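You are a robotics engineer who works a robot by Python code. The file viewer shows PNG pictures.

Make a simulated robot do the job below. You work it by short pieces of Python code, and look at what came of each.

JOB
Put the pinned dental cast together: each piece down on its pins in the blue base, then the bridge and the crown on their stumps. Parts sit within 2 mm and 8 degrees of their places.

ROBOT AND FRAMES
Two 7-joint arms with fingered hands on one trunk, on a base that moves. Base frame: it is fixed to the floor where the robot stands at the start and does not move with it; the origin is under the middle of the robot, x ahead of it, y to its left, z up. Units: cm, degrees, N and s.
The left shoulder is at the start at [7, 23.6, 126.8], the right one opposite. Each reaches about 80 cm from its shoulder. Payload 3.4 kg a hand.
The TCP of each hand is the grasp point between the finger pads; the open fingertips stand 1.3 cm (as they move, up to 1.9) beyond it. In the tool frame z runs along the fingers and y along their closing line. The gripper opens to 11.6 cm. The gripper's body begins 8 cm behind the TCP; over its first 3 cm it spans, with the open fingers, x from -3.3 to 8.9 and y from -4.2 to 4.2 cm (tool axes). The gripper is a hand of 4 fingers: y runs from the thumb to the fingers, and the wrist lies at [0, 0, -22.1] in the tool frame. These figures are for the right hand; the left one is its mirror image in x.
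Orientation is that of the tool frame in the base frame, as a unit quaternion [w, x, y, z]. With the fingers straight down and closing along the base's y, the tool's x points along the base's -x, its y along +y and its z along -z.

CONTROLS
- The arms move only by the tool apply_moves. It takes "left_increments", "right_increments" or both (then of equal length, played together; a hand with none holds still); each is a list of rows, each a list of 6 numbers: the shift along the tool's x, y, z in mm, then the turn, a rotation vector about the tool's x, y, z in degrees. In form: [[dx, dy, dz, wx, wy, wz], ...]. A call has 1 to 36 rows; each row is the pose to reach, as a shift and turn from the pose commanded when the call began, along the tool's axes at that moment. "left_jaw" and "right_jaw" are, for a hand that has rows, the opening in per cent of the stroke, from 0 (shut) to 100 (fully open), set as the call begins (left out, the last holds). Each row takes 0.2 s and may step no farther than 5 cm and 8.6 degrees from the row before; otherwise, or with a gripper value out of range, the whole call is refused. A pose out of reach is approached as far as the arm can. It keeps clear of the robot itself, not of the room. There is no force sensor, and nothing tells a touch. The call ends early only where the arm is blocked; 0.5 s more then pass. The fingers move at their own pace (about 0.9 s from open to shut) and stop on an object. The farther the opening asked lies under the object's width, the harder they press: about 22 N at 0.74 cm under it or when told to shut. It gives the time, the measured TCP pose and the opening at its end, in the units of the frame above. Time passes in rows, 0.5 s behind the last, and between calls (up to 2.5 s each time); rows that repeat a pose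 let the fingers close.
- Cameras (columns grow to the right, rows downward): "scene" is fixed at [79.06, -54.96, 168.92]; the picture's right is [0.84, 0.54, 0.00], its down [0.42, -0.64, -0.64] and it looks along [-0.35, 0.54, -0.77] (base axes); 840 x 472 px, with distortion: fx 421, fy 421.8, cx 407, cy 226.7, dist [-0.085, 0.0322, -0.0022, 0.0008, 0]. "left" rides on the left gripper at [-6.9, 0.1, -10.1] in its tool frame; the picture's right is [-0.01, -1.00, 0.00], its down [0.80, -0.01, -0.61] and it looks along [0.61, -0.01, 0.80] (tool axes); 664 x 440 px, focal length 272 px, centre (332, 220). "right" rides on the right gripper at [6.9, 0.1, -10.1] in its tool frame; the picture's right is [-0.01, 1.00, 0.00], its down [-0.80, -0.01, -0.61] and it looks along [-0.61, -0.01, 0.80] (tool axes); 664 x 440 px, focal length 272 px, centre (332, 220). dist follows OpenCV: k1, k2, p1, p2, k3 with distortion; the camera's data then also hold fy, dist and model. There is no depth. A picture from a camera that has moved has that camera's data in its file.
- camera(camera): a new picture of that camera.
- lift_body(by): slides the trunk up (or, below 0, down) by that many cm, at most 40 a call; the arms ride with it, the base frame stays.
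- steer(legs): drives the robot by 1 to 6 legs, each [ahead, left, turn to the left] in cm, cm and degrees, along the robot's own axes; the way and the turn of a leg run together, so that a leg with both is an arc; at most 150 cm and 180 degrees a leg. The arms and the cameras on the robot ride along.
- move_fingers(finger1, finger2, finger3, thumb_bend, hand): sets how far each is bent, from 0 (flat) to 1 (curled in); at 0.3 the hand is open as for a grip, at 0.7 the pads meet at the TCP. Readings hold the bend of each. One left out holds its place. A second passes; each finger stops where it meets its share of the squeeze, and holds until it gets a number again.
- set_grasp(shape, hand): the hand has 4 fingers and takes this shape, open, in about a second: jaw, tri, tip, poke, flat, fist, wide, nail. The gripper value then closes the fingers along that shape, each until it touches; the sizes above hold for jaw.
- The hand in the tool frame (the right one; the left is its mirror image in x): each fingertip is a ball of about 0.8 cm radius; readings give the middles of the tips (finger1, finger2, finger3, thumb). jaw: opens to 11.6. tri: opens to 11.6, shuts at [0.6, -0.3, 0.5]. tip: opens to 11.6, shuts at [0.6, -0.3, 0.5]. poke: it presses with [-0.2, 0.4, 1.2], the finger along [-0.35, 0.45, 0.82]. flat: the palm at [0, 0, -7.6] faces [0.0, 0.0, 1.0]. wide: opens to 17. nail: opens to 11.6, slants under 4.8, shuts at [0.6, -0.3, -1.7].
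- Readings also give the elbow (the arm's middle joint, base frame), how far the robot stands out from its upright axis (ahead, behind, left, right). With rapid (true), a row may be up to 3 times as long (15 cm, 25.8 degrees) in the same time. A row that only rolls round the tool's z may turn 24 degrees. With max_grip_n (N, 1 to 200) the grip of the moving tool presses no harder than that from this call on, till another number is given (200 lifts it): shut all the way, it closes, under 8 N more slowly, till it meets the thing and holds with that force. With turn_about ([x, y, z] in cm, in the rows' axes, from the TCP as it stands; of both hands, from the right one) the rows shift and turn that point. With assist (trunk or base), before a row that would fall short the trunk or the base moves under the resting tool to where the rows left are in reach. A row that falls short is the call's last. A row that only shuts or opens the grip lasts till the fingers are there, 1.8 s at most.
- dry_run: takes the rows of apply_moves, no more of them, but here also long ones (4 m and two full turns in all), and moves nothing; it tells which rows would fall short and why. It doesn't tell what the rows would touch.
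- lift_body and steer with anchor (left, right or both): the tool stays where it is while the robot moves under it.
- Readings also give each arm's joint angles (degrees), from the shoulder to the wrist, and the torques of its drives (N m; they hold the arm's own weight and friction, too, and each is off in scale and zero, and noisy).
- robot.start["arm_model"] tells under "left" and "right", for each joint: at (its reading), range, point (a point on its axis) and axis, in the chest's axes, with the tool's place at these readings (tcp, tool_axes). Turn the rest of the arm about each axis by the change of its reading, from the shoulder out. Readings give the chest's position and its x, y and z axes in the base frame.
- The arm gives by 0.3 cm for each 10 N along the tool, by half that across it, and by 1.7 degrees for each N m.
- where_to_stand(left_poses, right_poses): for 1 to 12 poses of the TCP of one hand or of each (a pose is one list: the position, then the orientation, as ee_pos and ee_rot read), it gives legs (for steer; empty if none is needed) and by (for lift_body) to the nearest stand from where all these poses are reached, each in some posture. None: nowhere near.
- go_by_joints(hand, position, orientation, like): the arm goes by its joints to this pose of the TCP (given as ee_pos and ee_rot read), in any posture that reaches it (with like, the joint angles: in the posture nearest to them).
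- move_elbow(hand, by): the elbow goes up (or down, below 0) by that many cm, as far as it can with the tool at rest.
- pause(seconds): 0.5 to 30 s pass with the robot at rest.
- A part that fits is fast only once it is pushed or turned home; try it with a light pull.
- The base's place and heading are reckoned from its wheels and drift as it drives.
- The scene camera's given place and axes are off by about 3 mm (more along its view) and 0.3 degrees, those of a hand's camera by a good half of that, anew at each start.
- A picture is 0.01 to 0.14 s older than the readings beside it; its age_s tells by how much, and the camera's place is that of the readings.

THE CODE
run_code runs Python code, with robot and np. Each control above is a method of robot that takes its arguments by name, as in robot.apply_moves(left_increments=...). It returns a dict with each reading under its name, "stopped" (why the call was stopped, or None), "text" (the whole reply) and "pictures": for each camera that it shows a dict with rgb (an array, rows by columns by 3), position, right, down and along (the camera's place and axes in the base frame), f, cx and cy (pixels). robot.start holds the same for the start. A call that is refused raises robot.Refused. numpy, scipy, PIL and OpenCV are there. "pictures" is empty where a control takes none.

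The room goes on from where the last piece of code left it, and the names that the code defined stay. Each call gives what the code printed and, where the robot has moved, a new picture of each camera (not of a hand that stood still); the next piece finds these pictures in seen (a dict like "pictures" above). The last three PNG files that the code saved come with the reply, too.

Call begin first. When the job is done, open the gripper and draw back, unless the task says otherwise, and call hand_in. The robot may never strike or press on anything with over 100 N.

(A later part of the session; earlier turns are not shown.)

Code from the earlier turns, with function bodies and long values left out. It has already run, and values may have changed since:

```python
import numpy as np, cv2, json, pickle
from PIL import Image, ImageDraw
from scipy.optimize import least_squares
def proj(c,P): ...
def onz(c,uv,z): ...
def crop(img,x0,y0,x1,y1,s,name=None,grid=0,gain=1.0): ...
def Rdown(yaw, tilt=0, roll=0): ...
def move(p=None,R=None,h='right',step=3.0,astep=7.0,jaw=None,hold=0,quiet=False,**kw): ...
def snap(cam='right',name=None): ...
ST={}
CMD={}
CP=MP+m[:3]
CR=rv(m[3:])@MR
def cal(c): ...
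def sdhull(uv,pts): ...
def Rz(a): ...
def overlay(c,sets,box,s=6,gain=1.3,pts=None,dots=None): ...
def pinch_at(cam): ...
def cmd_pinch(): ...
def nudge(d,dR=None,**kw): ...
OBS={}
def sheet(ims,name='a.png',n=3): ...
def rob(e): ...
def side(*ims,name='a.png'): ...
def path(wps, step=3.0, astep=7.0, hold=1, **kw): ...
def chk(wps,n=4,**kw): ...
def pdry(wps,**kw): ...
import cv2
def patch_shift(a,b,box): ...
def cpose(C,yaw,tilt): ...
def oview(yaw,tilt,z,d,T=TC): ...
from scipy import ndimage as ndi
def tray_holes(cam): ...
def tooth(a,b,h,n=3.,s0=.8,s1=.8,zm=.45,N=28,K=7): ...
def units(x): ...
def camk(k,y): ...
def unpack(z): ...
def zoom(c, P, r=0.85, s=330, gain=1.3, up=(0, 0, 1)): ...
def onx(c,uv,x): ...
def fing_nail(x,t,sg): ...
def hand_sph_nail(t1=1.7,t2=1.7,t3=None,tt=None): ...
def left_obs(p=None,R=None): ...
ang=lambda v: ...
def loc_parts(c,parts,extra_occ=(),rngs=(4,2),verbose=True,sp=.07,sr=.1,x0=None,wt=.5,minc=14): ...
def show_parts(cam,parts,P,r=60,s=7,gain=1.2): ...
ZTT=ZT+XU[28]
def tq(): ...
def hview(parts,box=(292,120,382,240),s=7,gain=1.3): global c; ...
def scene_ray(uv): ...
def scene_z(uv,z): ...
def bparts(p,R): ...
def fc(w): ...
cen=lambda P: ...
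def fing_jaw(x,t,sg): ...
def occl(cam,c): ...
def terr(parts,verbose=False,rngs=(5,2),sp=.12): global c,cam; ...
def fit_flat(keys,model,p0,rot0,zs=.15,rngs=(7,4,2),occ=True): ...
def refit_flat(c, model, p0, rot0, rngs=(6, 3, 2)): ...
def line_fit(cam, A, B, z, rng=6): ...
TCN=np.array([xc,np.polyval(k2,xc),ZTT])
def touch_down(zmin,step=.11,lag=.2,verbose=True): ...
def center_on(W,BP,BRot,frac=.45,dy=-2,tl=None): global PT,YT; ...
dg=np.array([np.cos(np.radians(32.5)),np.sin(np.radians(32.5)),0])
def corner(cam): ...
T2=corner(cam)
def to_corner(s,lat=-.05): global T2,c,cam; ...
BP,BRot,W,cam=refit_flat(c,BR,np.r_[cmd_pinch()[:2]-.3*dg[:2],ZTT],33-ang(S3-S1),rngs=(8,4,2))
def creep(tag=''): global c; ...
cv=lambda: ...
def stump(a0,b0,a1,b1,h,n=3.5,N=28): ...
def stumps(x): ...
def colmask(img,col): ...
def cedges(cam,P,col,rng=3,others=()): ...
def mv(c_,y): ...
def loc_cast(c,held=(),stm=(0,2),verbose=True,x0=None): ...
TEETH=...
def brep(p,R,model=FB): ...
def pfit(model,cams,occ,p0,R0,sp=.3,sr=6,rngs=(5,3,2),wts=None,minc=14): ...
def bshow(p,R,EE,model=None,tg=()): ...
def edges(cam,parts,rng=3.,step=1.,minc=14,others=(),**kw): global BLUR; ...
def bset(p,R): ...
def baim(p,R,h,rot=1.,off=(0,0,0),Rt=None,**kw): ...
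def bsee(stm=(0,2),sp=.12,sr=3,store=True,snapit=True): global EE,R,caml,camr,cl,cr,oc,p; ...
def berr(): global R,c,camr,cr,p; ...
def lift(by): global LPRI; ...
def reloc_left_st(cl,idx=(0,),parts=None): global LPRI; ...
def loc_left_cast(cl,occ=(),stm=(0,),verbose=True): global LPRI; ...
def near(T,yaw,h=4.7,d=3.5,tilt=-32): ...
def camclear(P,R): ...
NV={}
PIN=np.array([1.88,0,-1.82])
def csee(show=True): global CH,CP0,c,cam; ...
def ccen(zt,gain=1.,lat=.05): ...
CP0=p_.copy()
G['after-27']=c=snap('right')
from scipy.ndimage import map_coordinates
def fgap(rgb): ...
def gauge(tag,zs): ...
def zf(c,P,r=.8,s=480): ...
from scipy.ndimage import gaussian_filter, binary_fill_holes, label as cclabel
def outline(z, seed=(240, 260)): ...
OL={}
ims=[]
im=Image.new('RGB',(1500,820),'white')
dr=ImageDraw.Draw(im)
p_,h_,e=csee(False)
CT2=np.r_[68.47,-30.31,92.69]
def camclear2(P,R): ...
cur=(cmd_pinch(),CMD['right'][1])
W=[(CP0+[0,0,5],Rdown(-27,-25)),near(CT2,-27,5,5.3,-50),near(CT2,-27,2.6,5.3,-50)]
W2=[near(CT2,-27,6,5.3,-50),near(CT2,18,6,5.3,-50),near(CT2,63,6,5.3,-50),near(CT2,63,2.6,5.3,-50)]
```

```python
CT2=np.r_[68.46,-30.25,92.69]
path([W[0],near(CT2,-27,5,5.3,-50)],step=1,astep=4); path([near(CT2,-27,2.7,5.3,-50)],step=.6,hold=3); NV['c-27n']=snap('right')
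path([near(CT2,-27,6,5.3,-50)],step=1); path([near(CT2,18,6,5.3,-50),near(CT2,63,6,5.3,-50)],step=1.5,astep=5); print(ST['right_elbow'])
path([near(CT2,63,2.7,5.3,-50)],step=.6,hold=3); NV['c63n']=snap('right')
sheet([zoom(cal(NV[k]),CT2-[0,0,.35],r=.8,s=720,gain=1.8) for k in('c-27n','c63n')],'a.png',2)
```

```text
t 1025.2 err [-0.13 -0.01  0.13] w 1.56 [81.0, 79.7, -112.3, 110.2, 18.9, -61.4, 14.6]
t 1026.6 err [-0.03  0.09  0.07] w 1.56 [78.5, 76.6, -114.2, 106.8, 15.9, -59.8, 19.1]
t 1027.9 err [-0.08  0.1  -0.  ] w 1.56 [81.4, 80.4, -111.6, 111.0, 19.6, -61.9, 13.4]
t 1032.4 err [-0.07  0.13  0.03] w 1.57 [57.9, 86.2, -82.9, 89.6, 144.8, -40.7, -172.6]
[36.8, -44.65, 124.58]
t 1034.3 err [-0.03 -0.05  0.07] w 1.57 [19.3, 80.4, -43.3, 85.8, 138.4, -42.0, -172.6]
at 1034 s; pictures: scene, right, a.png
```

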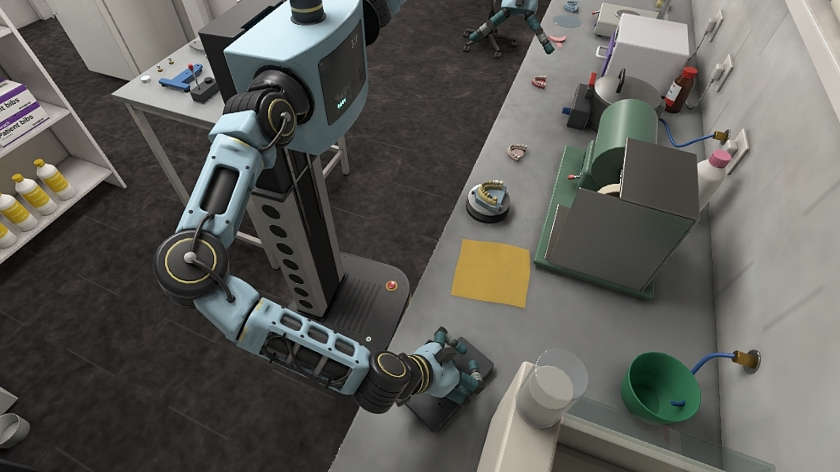

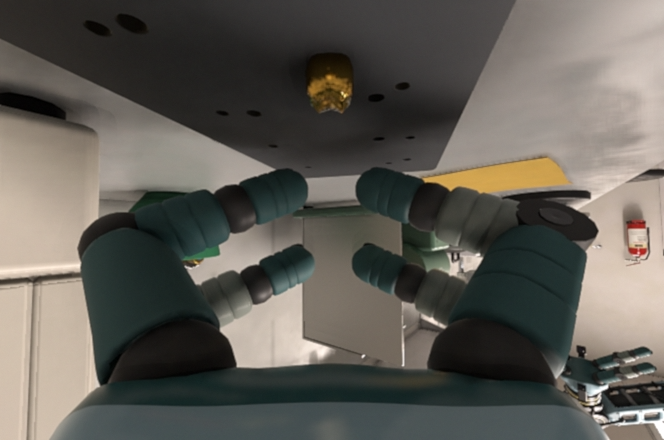

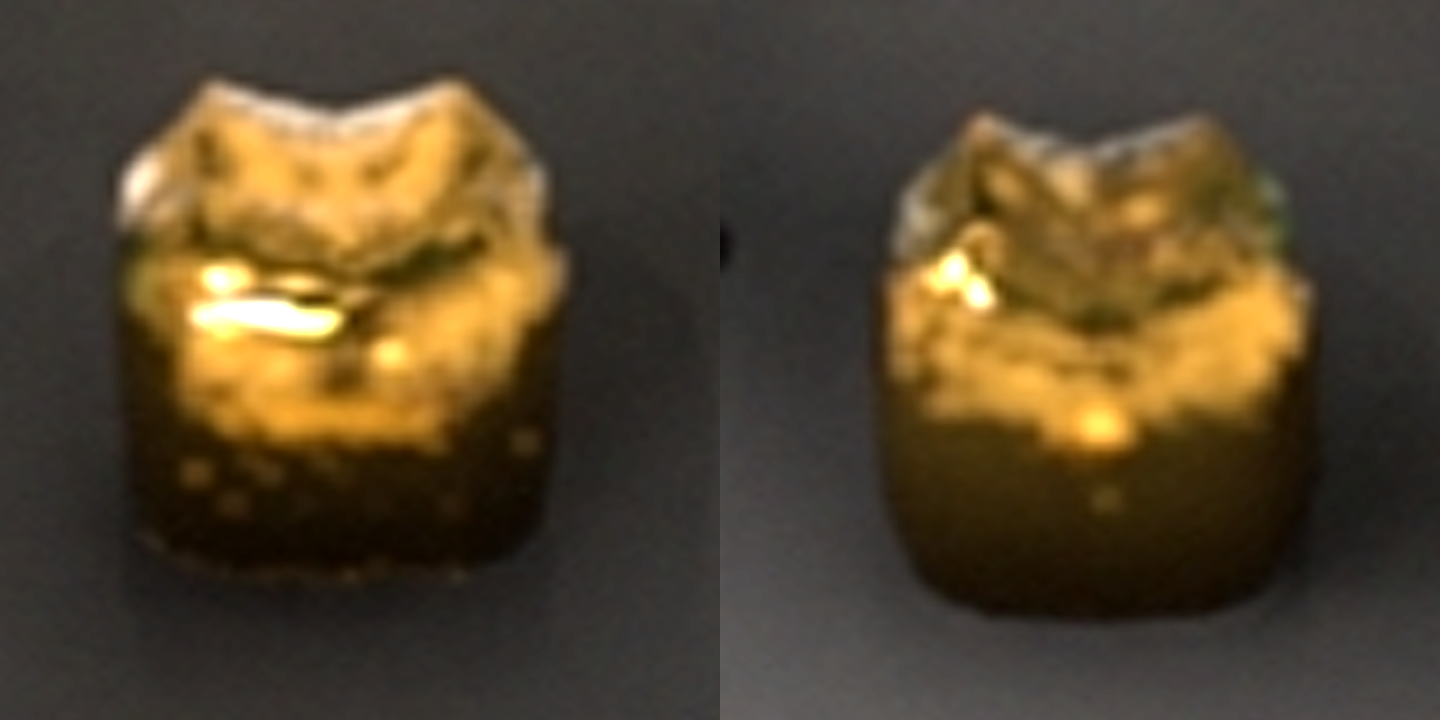

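```python
CP0=np.r_[68.46,-30.25,ZTT]; CH=-27
CRN=[tooth(.495,.495,.732,3.375,.852,.88,.4)]
cur=(cmd_pinch(),CMD['right'][1])
W=[near(CT2,63,6,6,-45),(CP0+[0,0,5],Rdown(63,-25)),(CP0+[0,0,4],Rdown(63,-3)),(CP0+[0,0,2.2],Rdown(63,-3))]
chk([cur]+W,n=3)
path(W[:3],step=1,astep=4); move(jaw=16,hold=3,quiet=True); path(W[3:],step=.6,hold=3)
def csee(show=True,h0=None):
    global c,cam,CP0
    c=snap('right'); cam=cal(c); w=CP0[:2].copy(); mk=lambda w:[P@Rz(CH).T+[w[0],w[1],CP0[2]] for P in CRN]; oc=occl(cam,c)
    for rng in(6,3,2):
        E=edges(cam,mk(w),rng,1.,others=oc); w=least_squares(lambda w:.5*rob(sdhull(proj(cam,mk(w)[0]),E)[0]/.35),w,x_scale=.1,max_nfev=15).x
    p_=np.r_[w,CP0[2]]; e=p_-pinch_at(cam); ya=np.degrees(np.arctan2(-cam['tR'][1,0],-cam['tR'][0,0]))
    print('crown',p_.round(3),'rel pinch (fwd,left,up)',(e@Rz(ya)).round(3),'yaw',round(ya,1),len(E))
    if show:
        u=proj(cam,p_+[0,0,.4])[0].astype(int); overlay(cam,mk(w),(u[0]-50,u[1]-40,u[0]+50,u[1]+50),9,gain=1.5,pts=E).save('a.png')
    return p_,CH,e
ccen(1.55); ccen(1.35,.6); csee()
print('T2',T2,'dg',dg,'TCN',TCN)
```

```text
[ 70.3 -26.9  95.1] {'tray': 2.16}
[ 70.1 -27.3  96.4] {}
[ 69.3 -28.8  96.7] {}
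[ 68.5 -30.2  97. ] {}
[ 68.5 -30.2  96.5] {}
[ 68.5 -30.2  96. ] {'crown': 2.45}
[ 68.5 -30.2  95.1] {'crown': 1.62, 'tray': 2.13}
[ 68.5 -30.2  94.2] {'crown': 0.93, 'tray': 1.23}
t 1037.9 err [-0.06  0.12  0.11] w 1.57 [41.3, 70.2, -47.7, 90.5, 76.7, -83.1, -124.4]
t 1040.1 err [-0.13  0.03  0.07] w 1.85 [40.0, 68.9, -48.5, 89.0, 75.5, -80.8, -124.9]
crown [ 68.403 -30.232  91.958] rel pinch (fwd,left,up) [ 0.015 -0.068 -2.237] yaw 63.0 79
crown [ 68.443 -30.223  91.958] rel pinch (fwd,left,up) [ 0.01   0.065 -1.509] yaw 63.0 79
crown [ 68.491 -30.217  91.958] rel pinch (fwd,left,up) [-0.005  0.005 -1.355] yaw 62.9 91
T2 [ 76.01  -20.761  91.958] dg [0.843 0.537 0.   ] TCN [ 76.075 -20.653  91.958]
at 1042 s; pictures: scene, right, a.png
```

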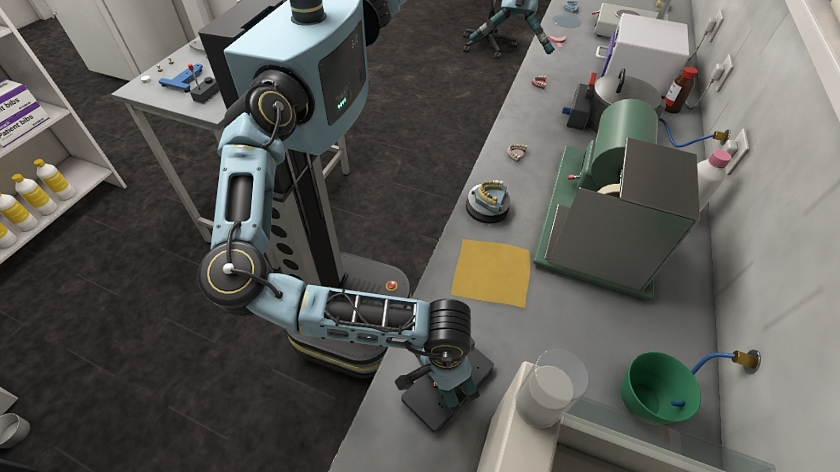

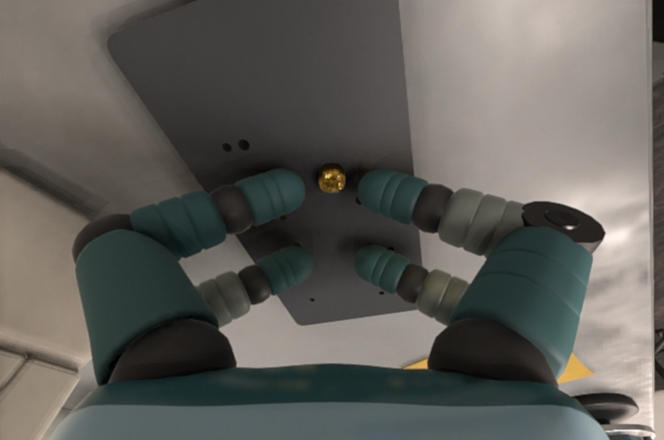

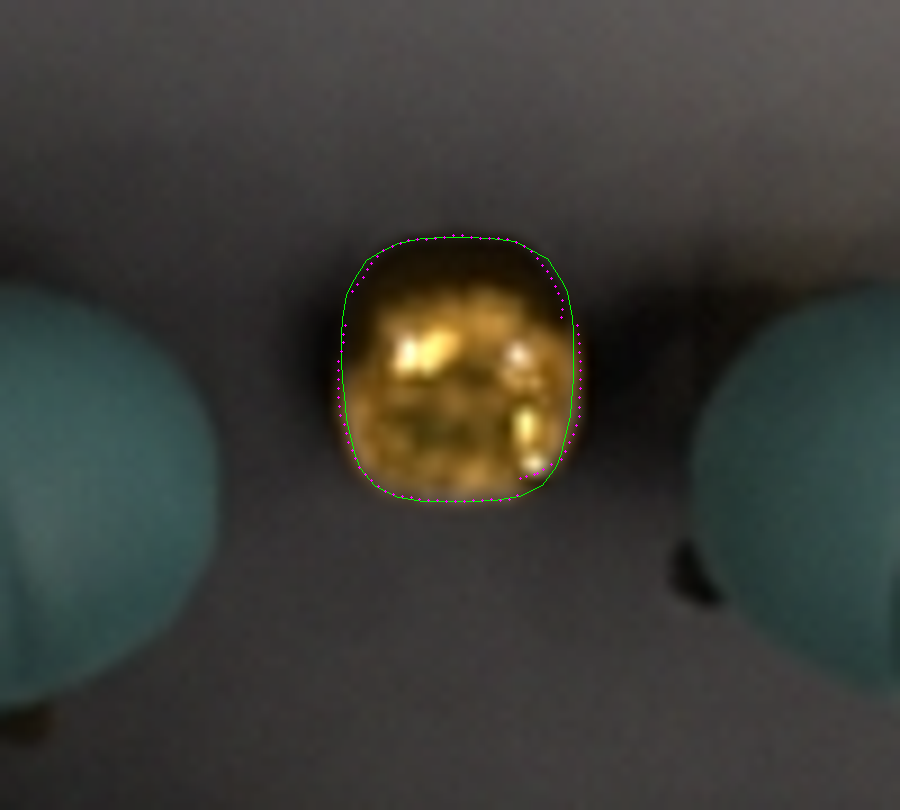

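```python
print(touch_down(ZTT+.8)); csee(False)
nudge([0,0,.08],step=.12,hold=1,quiet=True)
move(jaw=0,hold=8,max_grip_n=5); ca=snap('right')
nudge([0,0,.5],step=.15,hold=3); cb=snap('right'); print(pinch_at(cal(cb)).round(2),patch_shift(ca['rgb'],cb['rgb'],(325,167,345,186)))
side(*[crop(k['rgb'],297,150,372,220,9,gain=1.5) for k in(ca,cb)],name='a.png')
```

```text
cmd 93.2 read 93.27 [-1.87 -1.69] [7.93 6.39 6.08 1.23]
  cmd 93.09 read 93.13 [-1.87 -1.69] [8.31 6.35 5.97 1.23]
  cmd 92.98 read 93.12 [-1.87 -1.69] [8.12 6.26 5.77 1.49]
  cmd 92.87 read 93.09 [-1.87 -1.74] [7.02 5.91 5.17 1.17]
93.08739769304917
crown [ 68.506 -30.196  91.958] rel pinch (fwd,left,up) [ 0.126 -0.057 -1.13 ] yaw 63.0 79
right t 1047.8 at [ 69.38 -28.48  91.42] err [-0.08  0.04  0.19] rot err [-0.24  0.03 -0.01] w 0.14
right t 1049.3 at [ 69.42 -28.52  91.64] err [-0.04  0.   -0.09] rot err [-0.18 -0.07 -0.07] w 0.12
[ 68.48 -30.28  93.42] [-0.594 -3.552]
at 1049 s; pictures: scene, right, a.png
```

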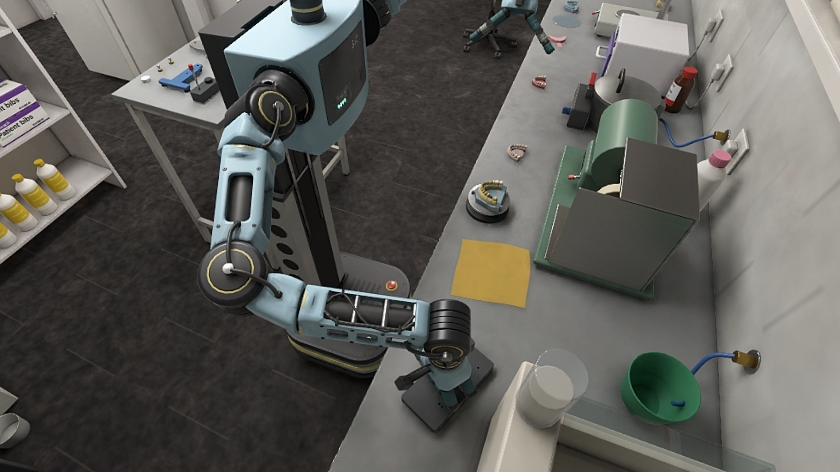

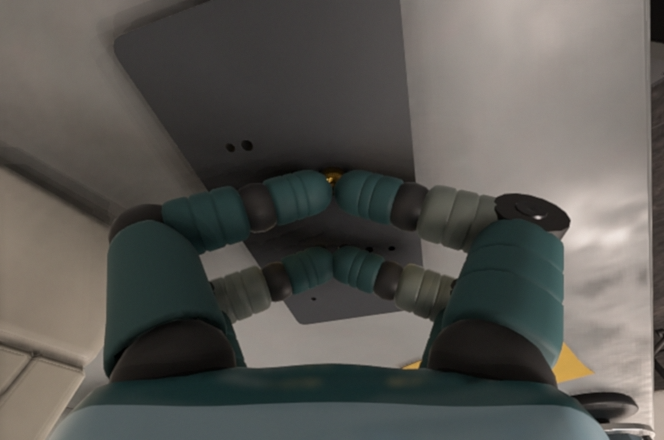

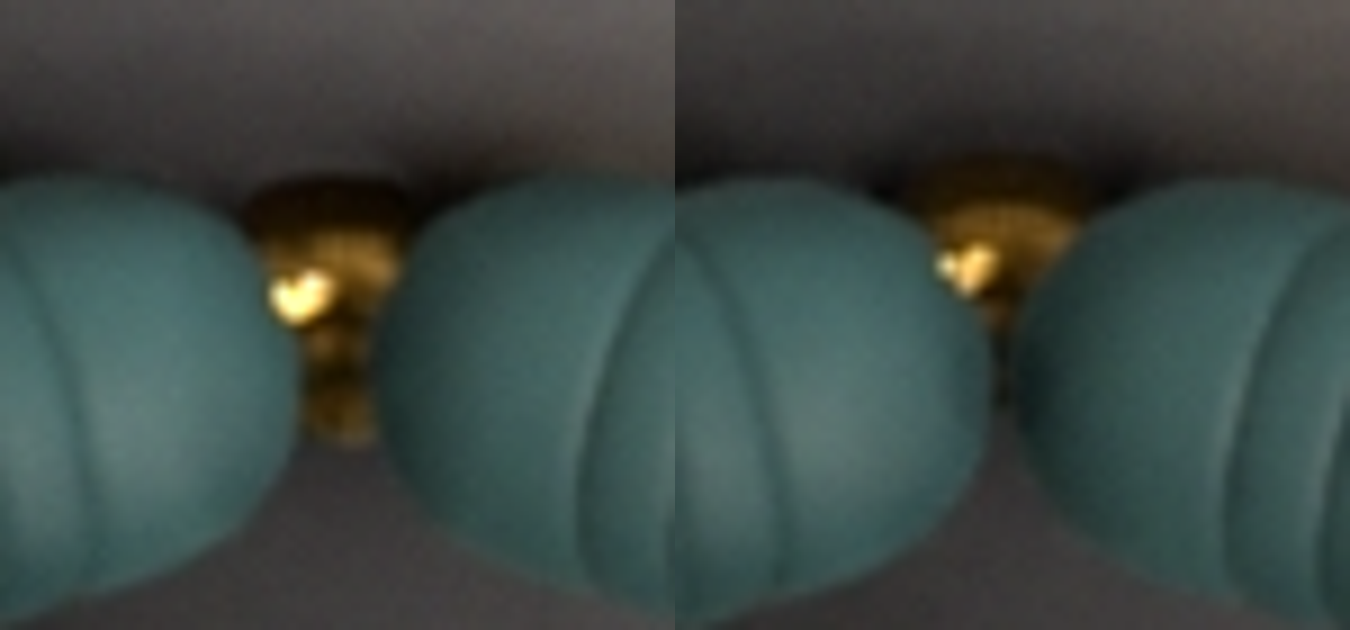

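```python
nudge([0,0,.2],step=.1,hold=3); cc_=snap('right'); print(pinch_at(cal(cc_)).round(2),patch_shift(cb['rgb'],cc_['rgb'],(325,165,345,183)))
side(*[crop(k['rgb'],297,150,372,220,9,gain=1.5) for k in(cb,cc_)],name='a.png')
```

```text
right t 1050.5 at [ 69.33 -28.51  92.04] err [-0.13  0.01  0.11] rot err [-0.18 -0.07 -0.07] w 0.11
[ 68.48 -30.23  93.75] [ 0.087 -0.165]
at 1051 s; pictures: scene, a.png
```

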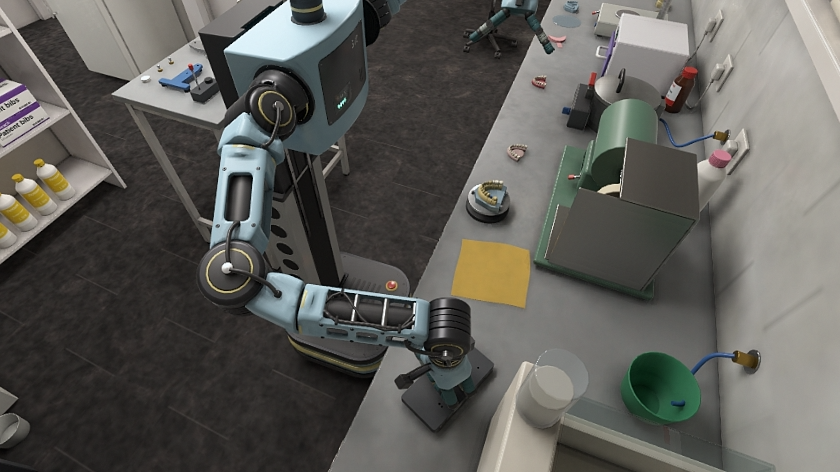

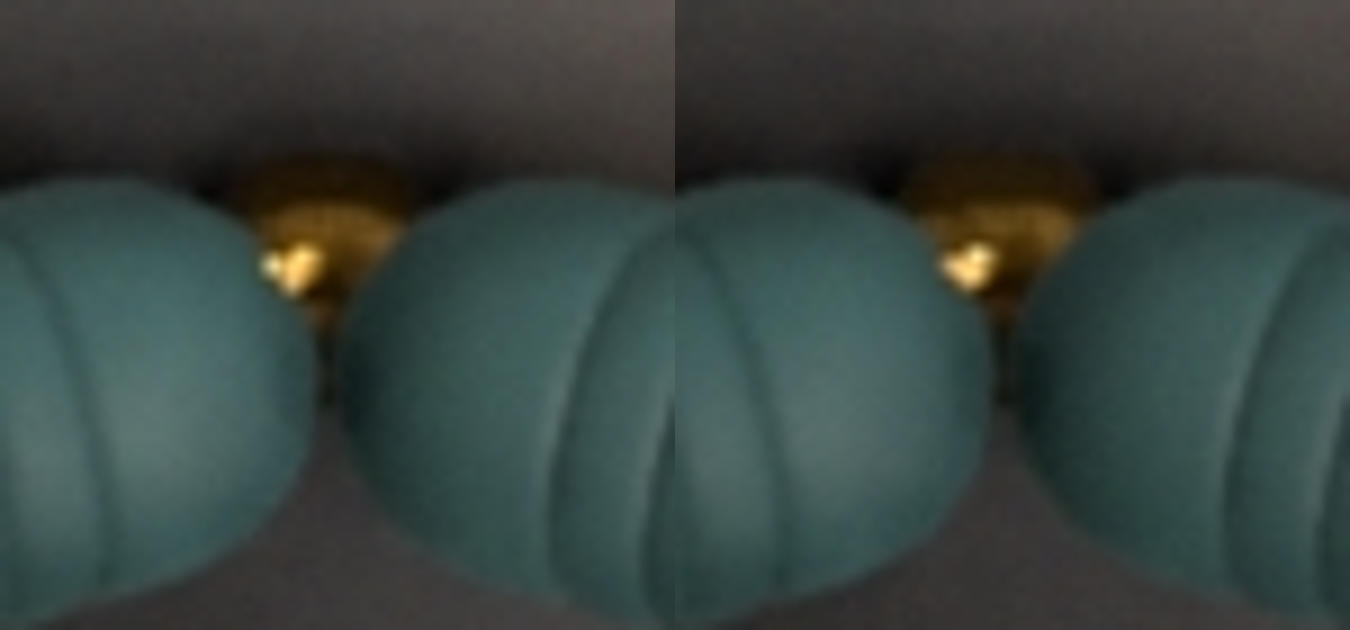

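```python
refc=cc_['rgb']; zc=93.58
P0=cmd_pinch(); P1=np.r_[(T2-2.2*dg)[:2],zc]
W=[(P0+(P1-P0)*t,Rdown(63+(32.5-63)*t,-3)) for t in(.5,1)]
chk([(P0,CMD['right'][1])]+W,n=3,skip=('crown',))
for w in W:
    path([w],step=.55,astep=2,hold=2); c=snap('right'); s_=patch_shift(refc,c['rgb'],(325,165,345,183)); print(pinch_at(cal(c)).round(2),s_.round(1))
    if abs(s_).max()>2: break
side(crop(refc,297,150,372,220,9,gain=1.5),crop(c['rgb'],297,150,372,220,9,gain=1.5),name='a.png')
```

```text
[ 70.  -28.2  93.6] {'tray': 0.71, 'box': 2.03}
[ 71.4 -26.1  93.6] {'tray': 0.69, 'box': 0.71}
[ 72.8 -24.   93.6] {'tray': 0.67, 'box': 0.43}
[ 74.2 -21.9  93.6] {'tray': 0.66, 'box': 1.3}
t 1053.0 err [-0.14  0.11 -0.02] w 0.03 [45.0, 58.3, -49.1, 81.3, 69.3, -84.3, -108.9]
[ 71.27 -26.01  93.64] [ 1.1 -1. ]
t 1055.6 err [-0.19 -0.05 -0.03] w 0.03 [50.2, 48.3, -49.9, 72.4, 63.8, -86.6, -93.9]
[ 73.93 -21.93  93.57] [ 0.9 -1.1]
at 1056 s; pictures: scene, right, a.png
```

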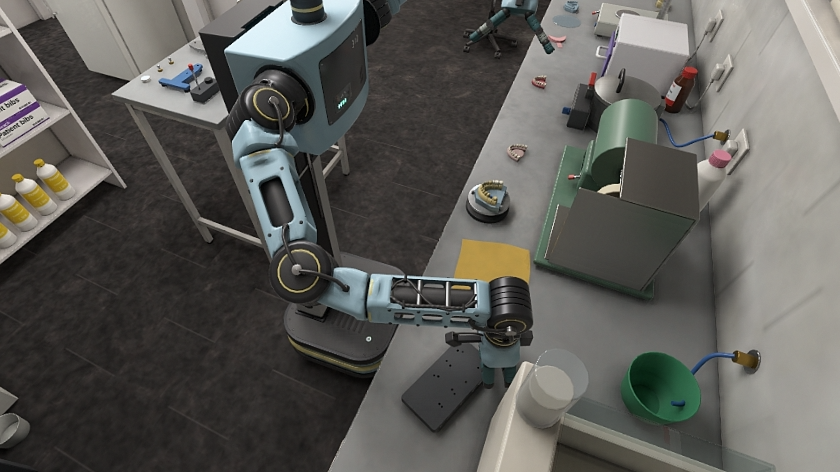

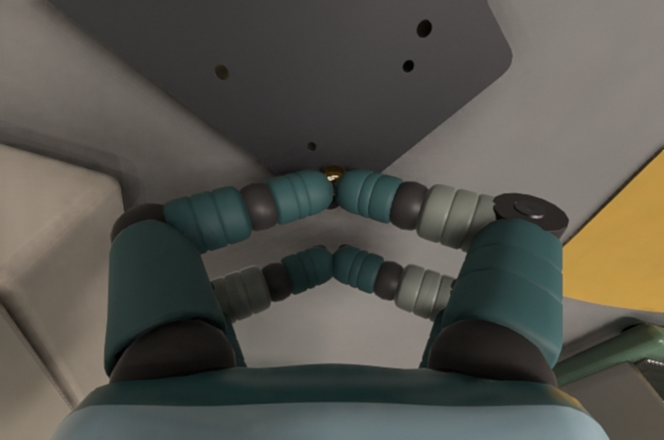

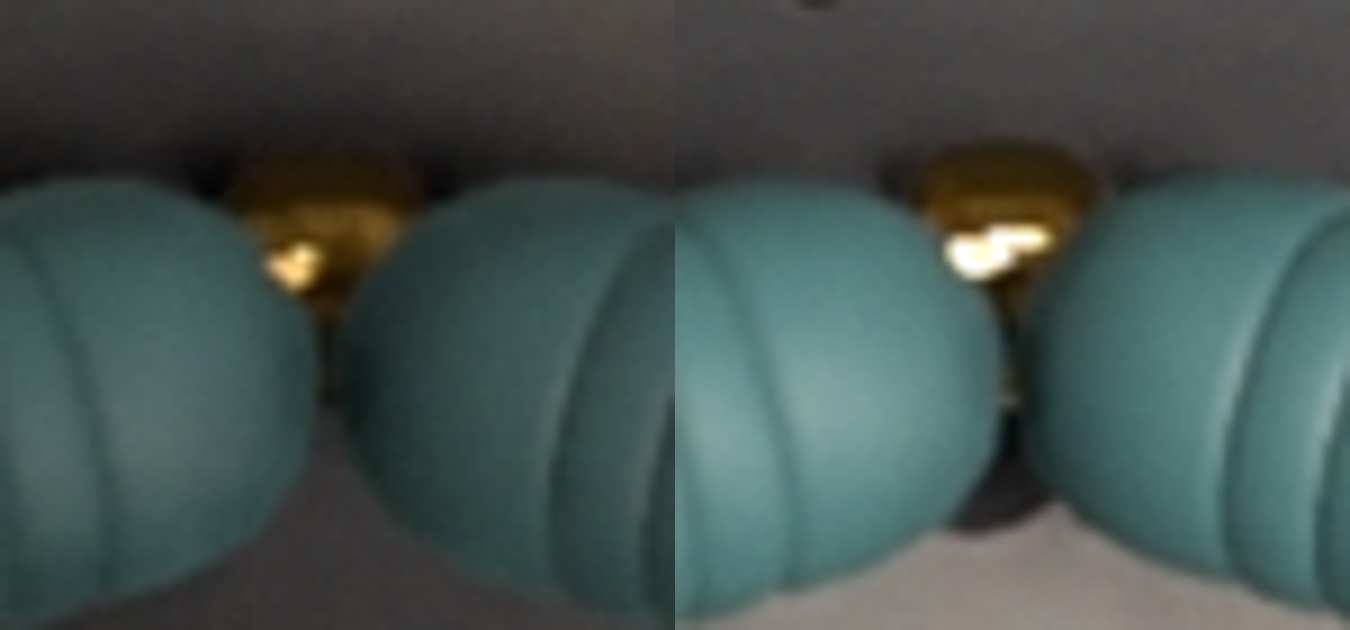

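```python
refc=c['rgb']
e=to_corner(1.1,-.1); nudge(np.r_[-e[:2],93.52-pinch_at(cam)[2]],step=.3,hold=3,quiet=True)
e=to_corner(.66,-.1); print(patch_shift(refc,c['rgb'],(325,163,345,181)).round(1)); nudge(np.r_[-e[:2]*.9,0],step=.15,hold=3,quiet=True)
e=to_corner(.66,-.1); print(patch_shift(refc,c['rgb'],(325,163,345,181)).round(1),pinch_at(cam).round(2),cmd_pinch().round(2))
crop(c['rgb'],262,120,402,230,7,gain=1.5).save('a.png')
```

```text
Traceback (most recent call last):
  File "code243", line 2, in <module>
    e=to_corner(1.1,-.1); nudge(np.r_[-e[:2],93.52-pinch_at(cam)[2]],step=.3,hold=3,quiet=True)
  File "code189", line 6, in to_corner
    T=np.r_[np.median(E1@u2)*u2+np.median(E2@u1)*u1,ZTT]; e=pinch_at(cam)-(T-s*dg+lat*cam['tR'][:,1]); print(len(E1),len(E2),T.round(2),'e',e.round(2)); return e
                      ~~^~~
ValueError: matmul: Input operand 1 has a mismatch in its core dimension 0, with gufunc signature (n?,k),(k,m?)->(n?,m?) (size 2 is different from 0)
at 1056 s; pictures: none, as the robot has not moved
```

```python
u1=-np.array([np.cos(np.radians(77.6)),np.sin(np.radians(77.6)),0]); u2=-np.array([np.cos(np.radians(-12.4)),np.sin(np.radians(-12.4)),0])
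D=np.array([T2+t*u for u in(u1,u2) for t in np.arange(0,7,.5)])
overlay(cam,[],(150,30,520,250),4,gain=1.4,dots=D).save('a.png')
```

```text
at 1056 s; pictures: a.png
```

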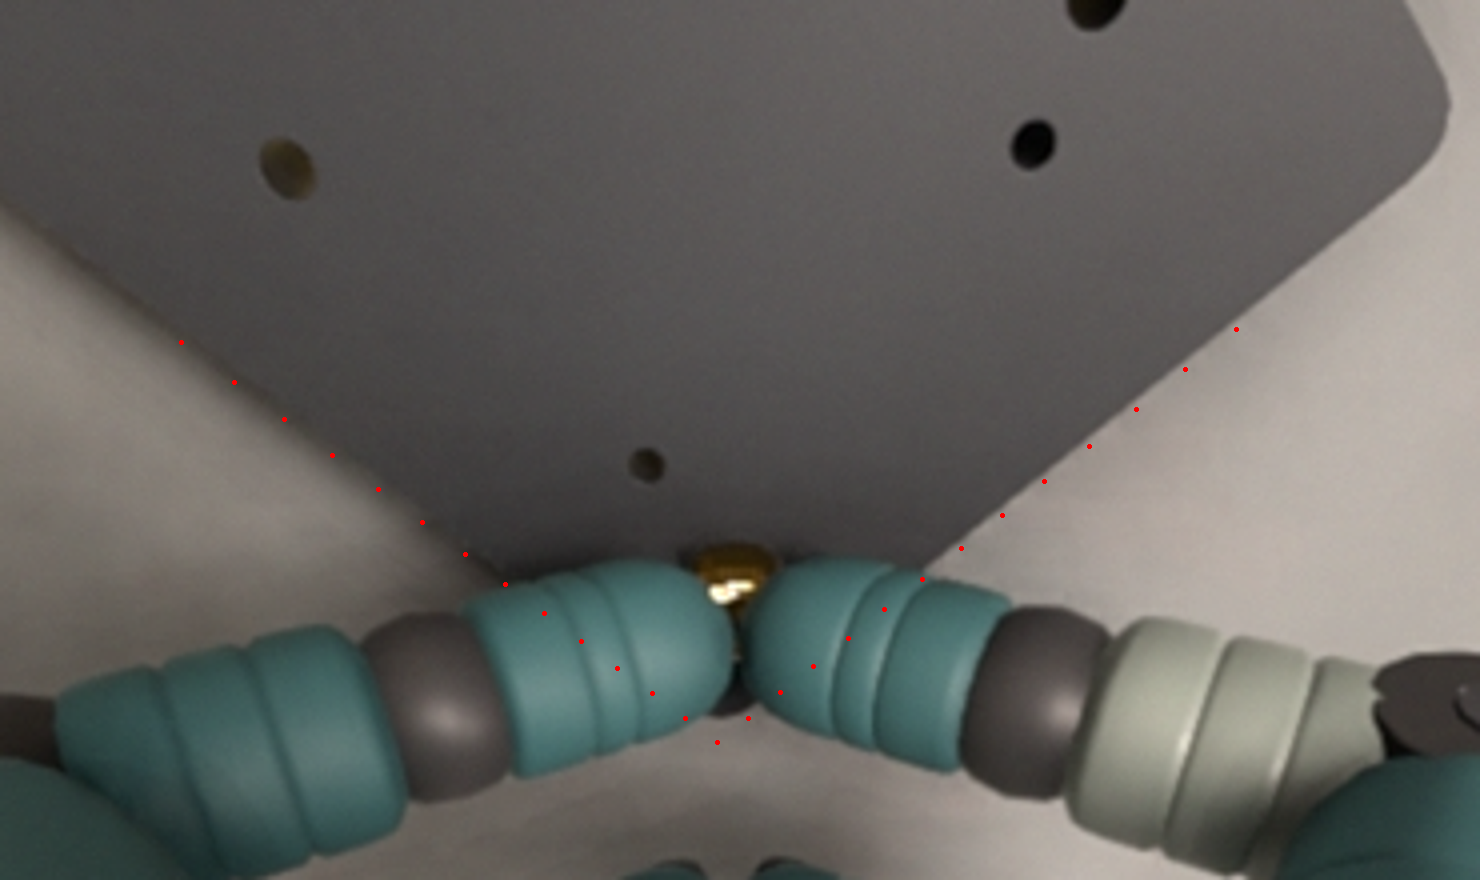

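```python
def line_fit2(cam,A,B,z,rng=6):
    f=cam['rgb'].astype(float); img=gaussian_filter((f[...,0]-f[...,2])/(f[...,0]+f[...,2]),.7); out=[]
    for u in np.linspace(0,1,25):
        P=np.r_[A+(B-A)*u,z]; q=proj(cam,P)[0]; t=proj(cam,P+np.r_[(B-A)*.01,0])[0]-q; t/=np.linalg.norm(t); n=np.array([t[1],-t[0]])
        if not(8<q[0]<655 and 8<q[1]<365): continue
        ts=np.arange(-rng,rng+.01,.25); pr=np.mean([ndi.map_coordinates(img,[q[1]+ts*n[1]+a*t[1],q[0]+ts*n[0]+a*t[0]],order=1) for a in range(-3,4)],0); g=np.abs(pr[6:]-pr[:-6]); k=g.argmax()
        w_=np.clip(g-.5*g[k],0,None)*(np.abs(np.arange(len(g))-k)<8); out.append(onz(cam,q+n*(w_*ts[3:-3]).sum()/w_.sum(),z)[:2])
    return np.array(out)
E1=line_fit2(cam,(T2+4*u1)[:2],(T2+8*u1)[:2],ZTT); E2=line_fit(cam,(T2+3.5*u2)[:2],(T2+7*u2)[:2],ZTT)
a_=E1@u2[:2]; b_=E2@u1[:2]; print(np.std(a_).round(3),np.std(b_).round(3),(a_[[0,6,12,18,24]]-np.median(a_)).round(2),(b_[[0,6,12,18,24]]-np.median(b_)).round(2))
Tn=np.r_[np.median(a_)*u2[:2]+np.median(b_)*u1[:2],ZTT]; tip=onz(cam,np.array([330.4,208.8]),ZTT); print(Tn.round(2),'tip s,lat',((Tn-tip)@Rz(32.5)).round(2))
def hole(cam,Q,r=7):
    u=proj(cam,Q)[0]; i=np.round(u).astype(int); g=cam['rgb'][i[1]-r:i[1]+r+1,i[0]-r:i[0]+r+1].astype(float)[...,2]; bg=np.median(np.r_[g[0],g[-1],g[:,0],g[:,-1]]); w=np.clip((bg-g)/(bg-g.min())-.4,0,.3)
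    yy,xx=np.mgrid[-r:r+1,-r:r+1]; return onz(cam,i+np.array([(w*xx).sum(),(w*yy).sum()])/w.sum(),ZTT)
HL=[hole(cam,onz(cam,np.array(u_),ZTT),r) for u_,r in(((311.5,146),7),((408,66),10))]; print([((h-Tn)@Rz(32.5)).round(2) for h in HL])
def cornerH(cam): 
    d=[hole(cam,h,r)-h for h,r in zip(HL,(8,11)) if proj(cam,h)[0][1]>14]; return Tn+np.mean(d,0),np.round(d,2)
print(cornerH(cam))
overlay(cam,[],(150,30,520,250),4,gain=1.4,dots=np.vstack([np.c_[np.vstack([E1,E2]),np.full(len(E1)+len(E2),ZTT)],Tn,tip,*HL])).save('a.png')
```

```text
code245:2: RuntimeWarning: invalid value encountered in divide
  f=cam['rgb'].astype(float); img=gaussian_filter((f[...,0]-f[...,2])/(f[...,0]+f[...,2]),.7); out=[]
0.015 0.004 [ 0.02  0.01 -0.02 -0.01  0.01] [-0.    0.01  0.    0.   -0.  ]
[ 75.87 -20.81  91.96] tip s,lat [ 0.23 -0.04  0.  ]
[array([-3.26, -0.63,  0.  ]), array([-5.9 ,  2.55,  0.  ])]
(array([ 75.871, -20.806,  91.958]), array([[-0.,  0.,  0.],
       [ 0.,  0.,  0.]]))
at 1056 s; pictures: a.png
```

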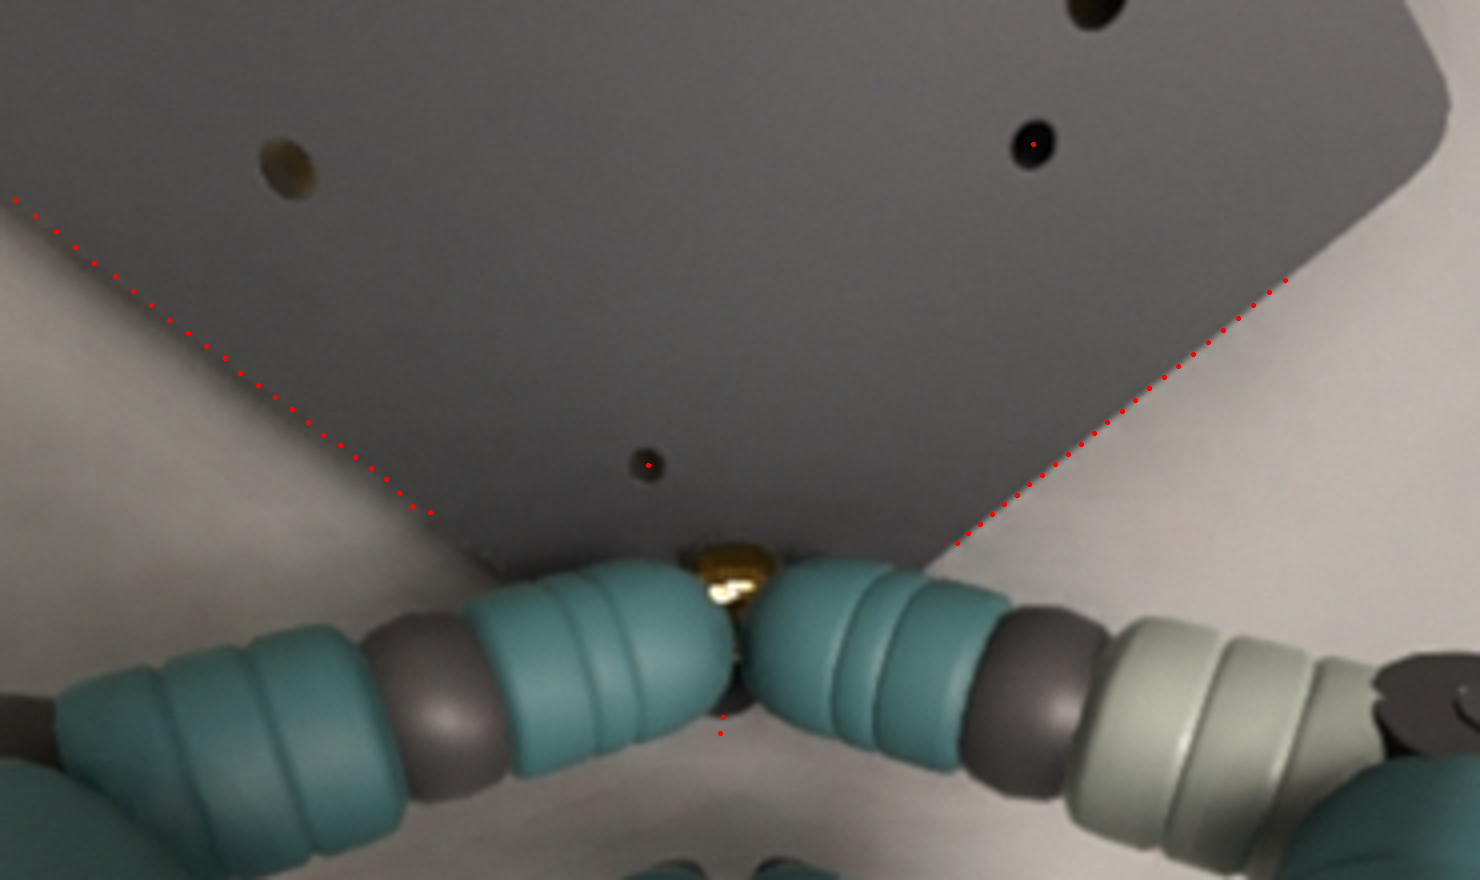

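```python
def toc(s,lat=-.1):
    global c,cam
    c=snap('right'); cam=cal(c); T,d=cornerH(cam); e=pinch_at(cam)-(T+Rz(32.5)@[-s,lat,0]); print('e(fwd,left,up)',(e@Rz(32.5)).round(2),d[:,:2].tolist(),'slip',patch_shift(refc,c['rgb'],(325,163,345,181)).round(1)); return e
e=toc(1.1); nudge(np.r_[-e[:2],1.55-e[2]],step=.3,hold=3,quiet=True)
e=toc(.7); nudge(np.r_[-e[:2]*.85,0],step=.15,hold=3,quiet=True)
e=toc(.7); print(cmd_pinch().round(2))
crop(c['rgb'],262,100,402,230,7,gain=1.5).save('a.png')
```

```text
e(fwd,left,up) [-1.14  0.2   1.61] [[-0.0, -0.0], [0.0, -0.0]] slip [-0. -0.]
e(fwd,left,up) [-0.36 -0.1   1.63] [[0.13, -0.02], [0.11, -0.0]] slip [-0.8 -0.1]
e(fwd,left,up) [-0.04  0.09  1.57] [[0.05, -0.05]] slip [-0.8 -0.1]
[ 75.44 -21.26  93.52]
at 1058 s; pictures: scene, right, a.png
```

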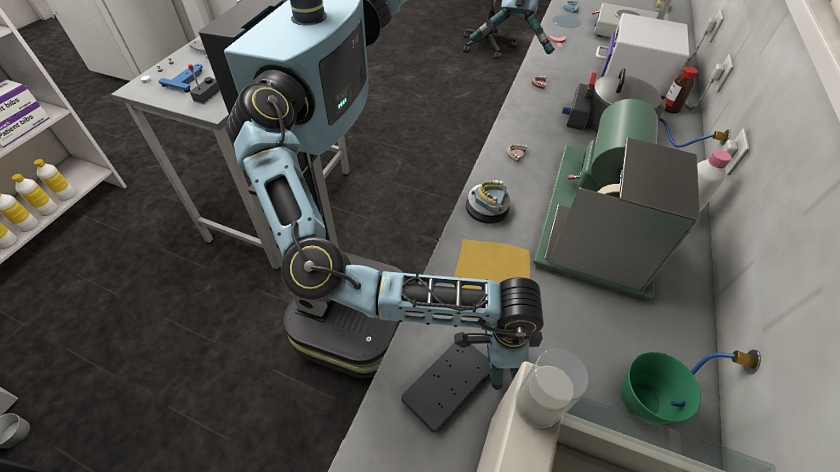

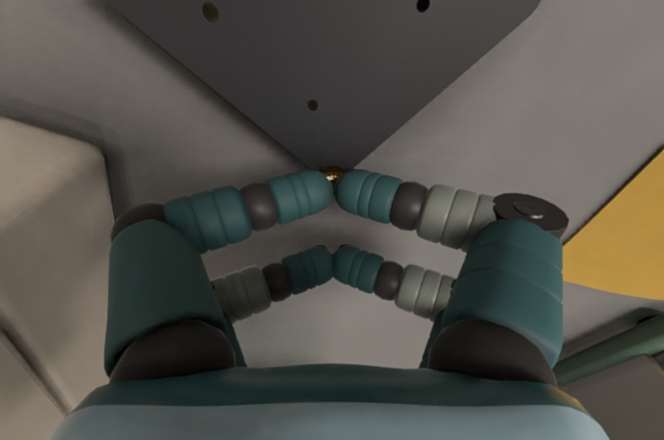

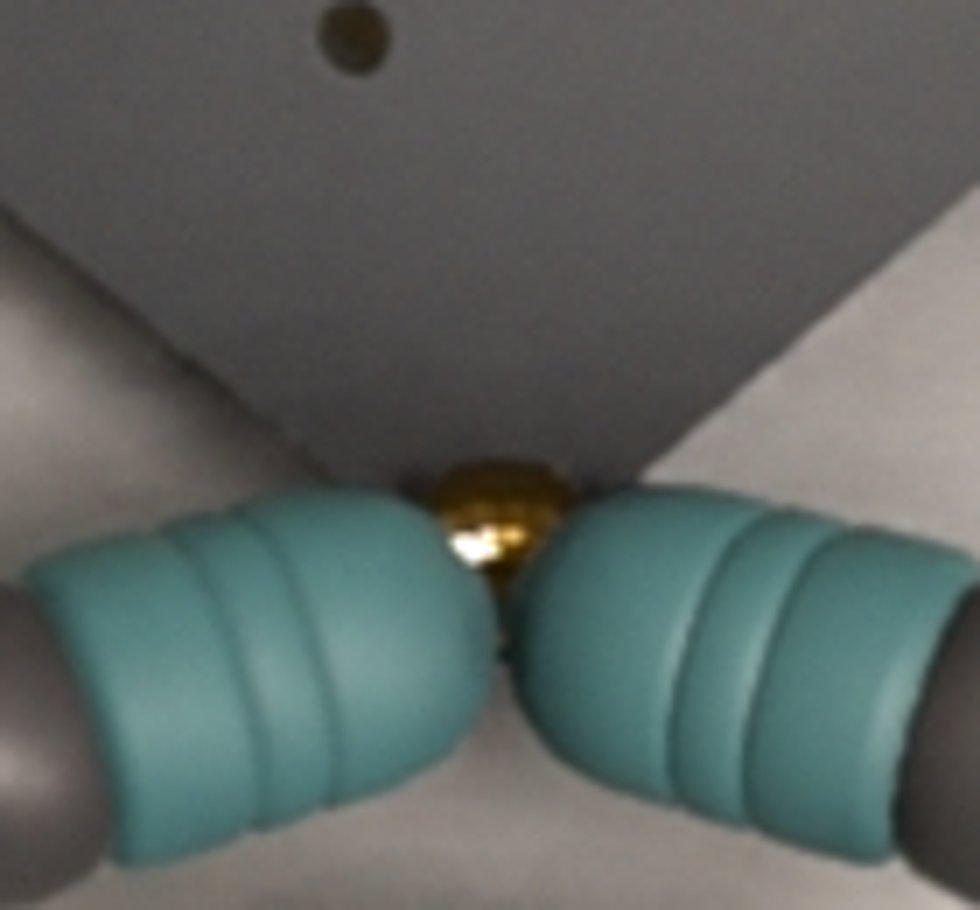

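```python
nudge(Rz(32.5)@[.02,-.06,0],step=.1,hold=3,quiet=True); e=toc(.7)
for i in range(3):
    lift(-.1); e=toc(.7)
    if e[2]<1.36: break
crop(c['rgb'],262,100,402,230,7,gain=1.5).save('a.png')
```

```text
e(fwd,left,up) [-0.04  0.04  1.62] [[0.04, -0.04]] slip [-0.8 -0.1]
lift -0.1 chest dz 0.0 t 1059.7 None
e(fwd,left,up) [-0.04  0.02  1.66] [[0.11, -0.02]] slip [-0.8 -0.1]
lift -0.1 chest dz 0.0 t 1060.4 None
e(fwd,left,up) [ 0.03 -0.01  1.38] [[0.09, -0.05]] slip [-0.8 -0.1]
lift -0.1 chest dz 0.0 t 1060.9 None
e(fwd,left,up) [-0.01 -0.02  1.29] [[0.05, -0.07]] slip [-0.8 -0.1]
at 1061 s; pictures: scene, a.png
```

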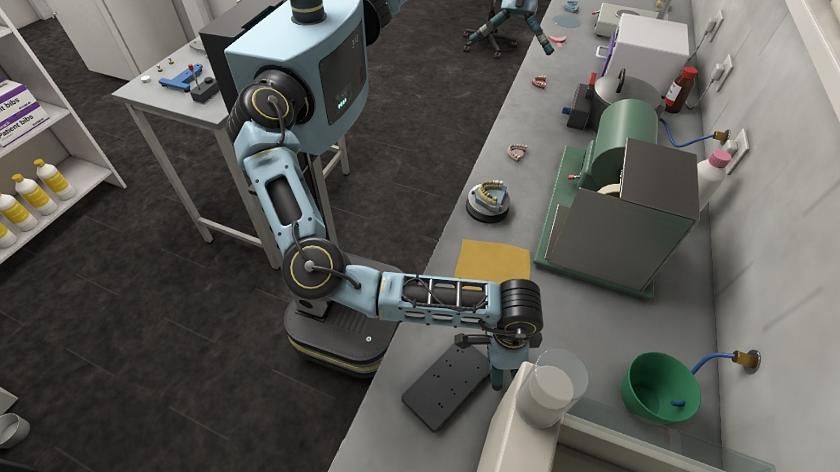

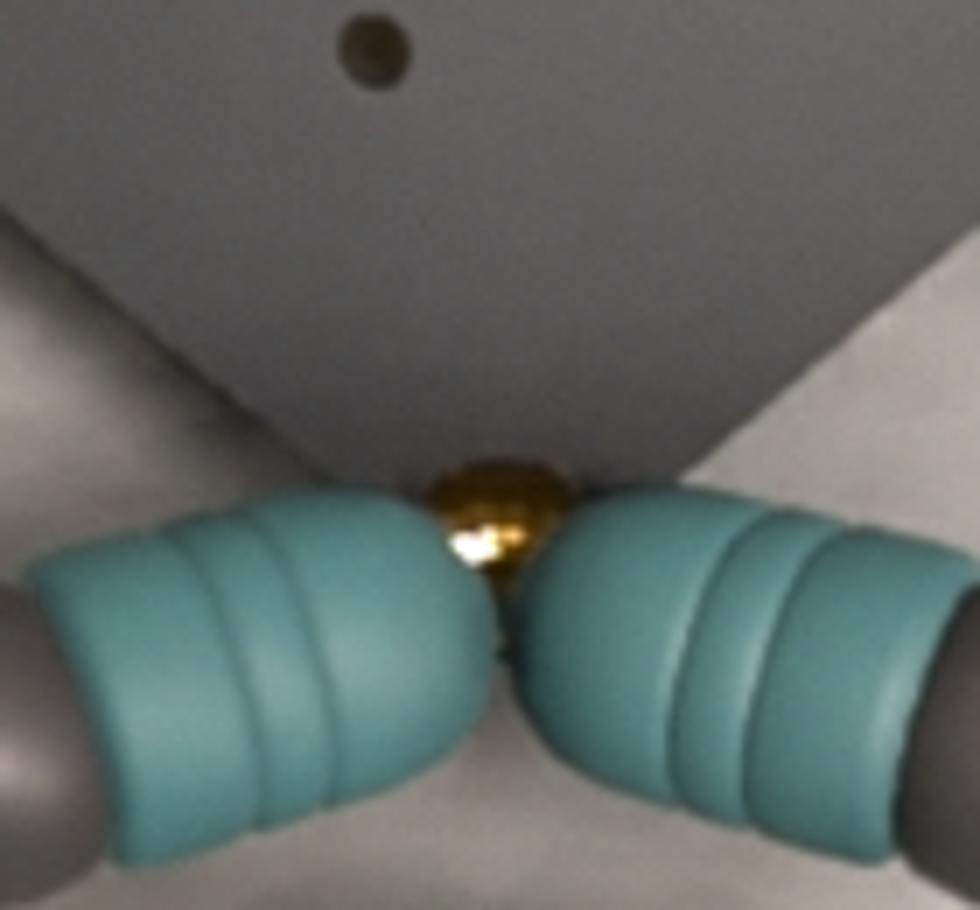

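```python
print(tq()); lift(-.1); e=toc(.7); print(tq(),c['right_tips'][[0,3]].tolist())
crop(c['rgb'],262,100,402,230,7,gain=1.5).save('a.png')
```

```text
[11.26  4.1   5.14  2.65  0.01  0.05  0.03]
lift -0.1 chest dz -0.43 t 1061.8 None
e(fwd,left,up) [-0.04  0.03  1.26] [[0.11, 0.0]] slip [-0.4  0.8]
[11.43  3.81  4.12  2.49  0.06 -0.02  0.06] [[1.85, 0.88, -1.81], [1.87, -0.84, -1.81]]
at 1062 s; pictures: scene, a.png
```

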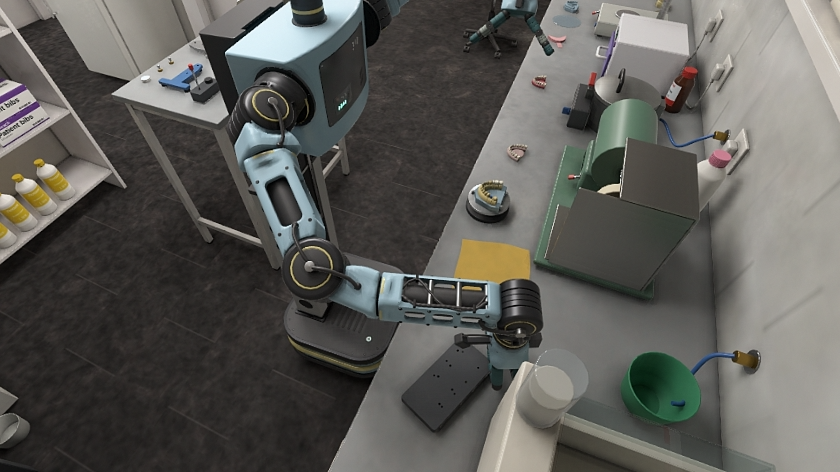

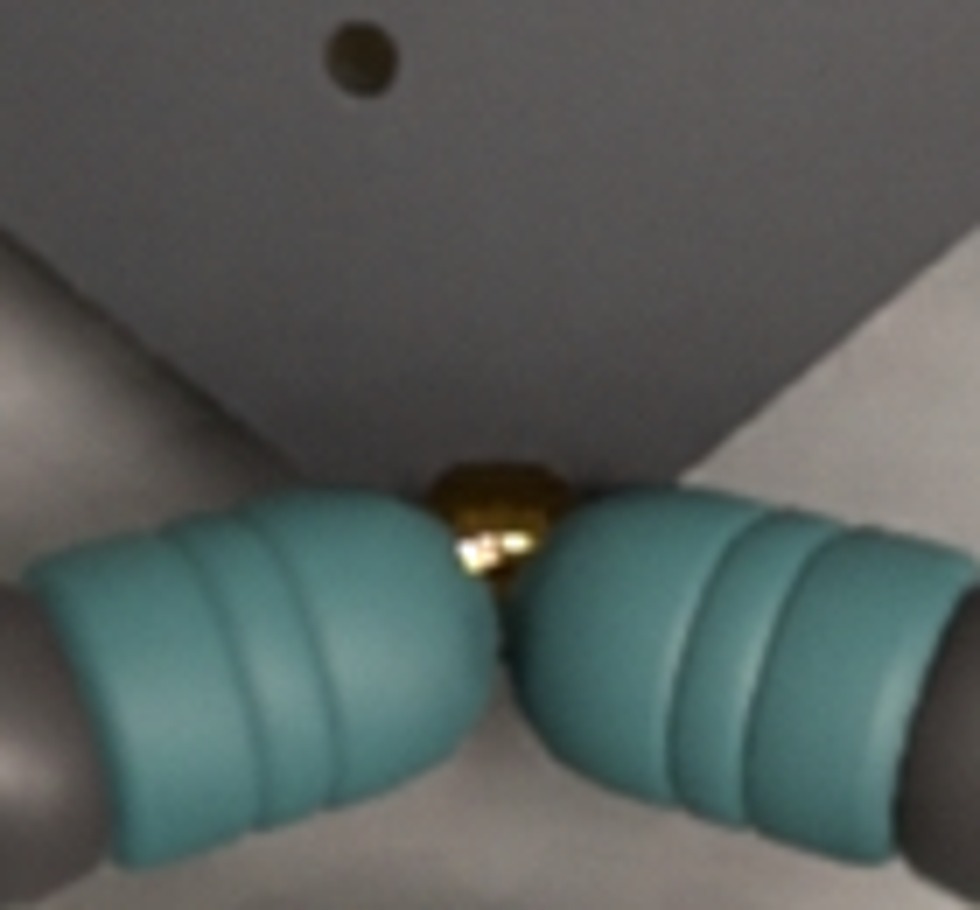

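```python
move(jaw=16,hold=7); CP0=Tn-.65*dg; CH=32.5-90
p_,h_,e=csee(); T,d=cornerH(cam); print('crown s,lat',((p_-T)@Rz(32.5)).round(2)); CP0=p_.copy()
crop(c['rgb'],262,100,402,230,7,gain=1.5).save('b.png')
```

```text
right t 1064.2 at [ 77.03 -20.18  91.42] err [-0.12  0.06  0.02] rot err [0.07 0.04 0.02] w 1.96
crown [ 75.399 -21.16   91.958] rel pinch (fwd,left,up) [ 0.085  0.094 -1.241] yaw 32.5 89
crown s,lat [-0.66  0.01  0.  ]
at 1064 s; pictures: scene, right, a.png, b.png
```

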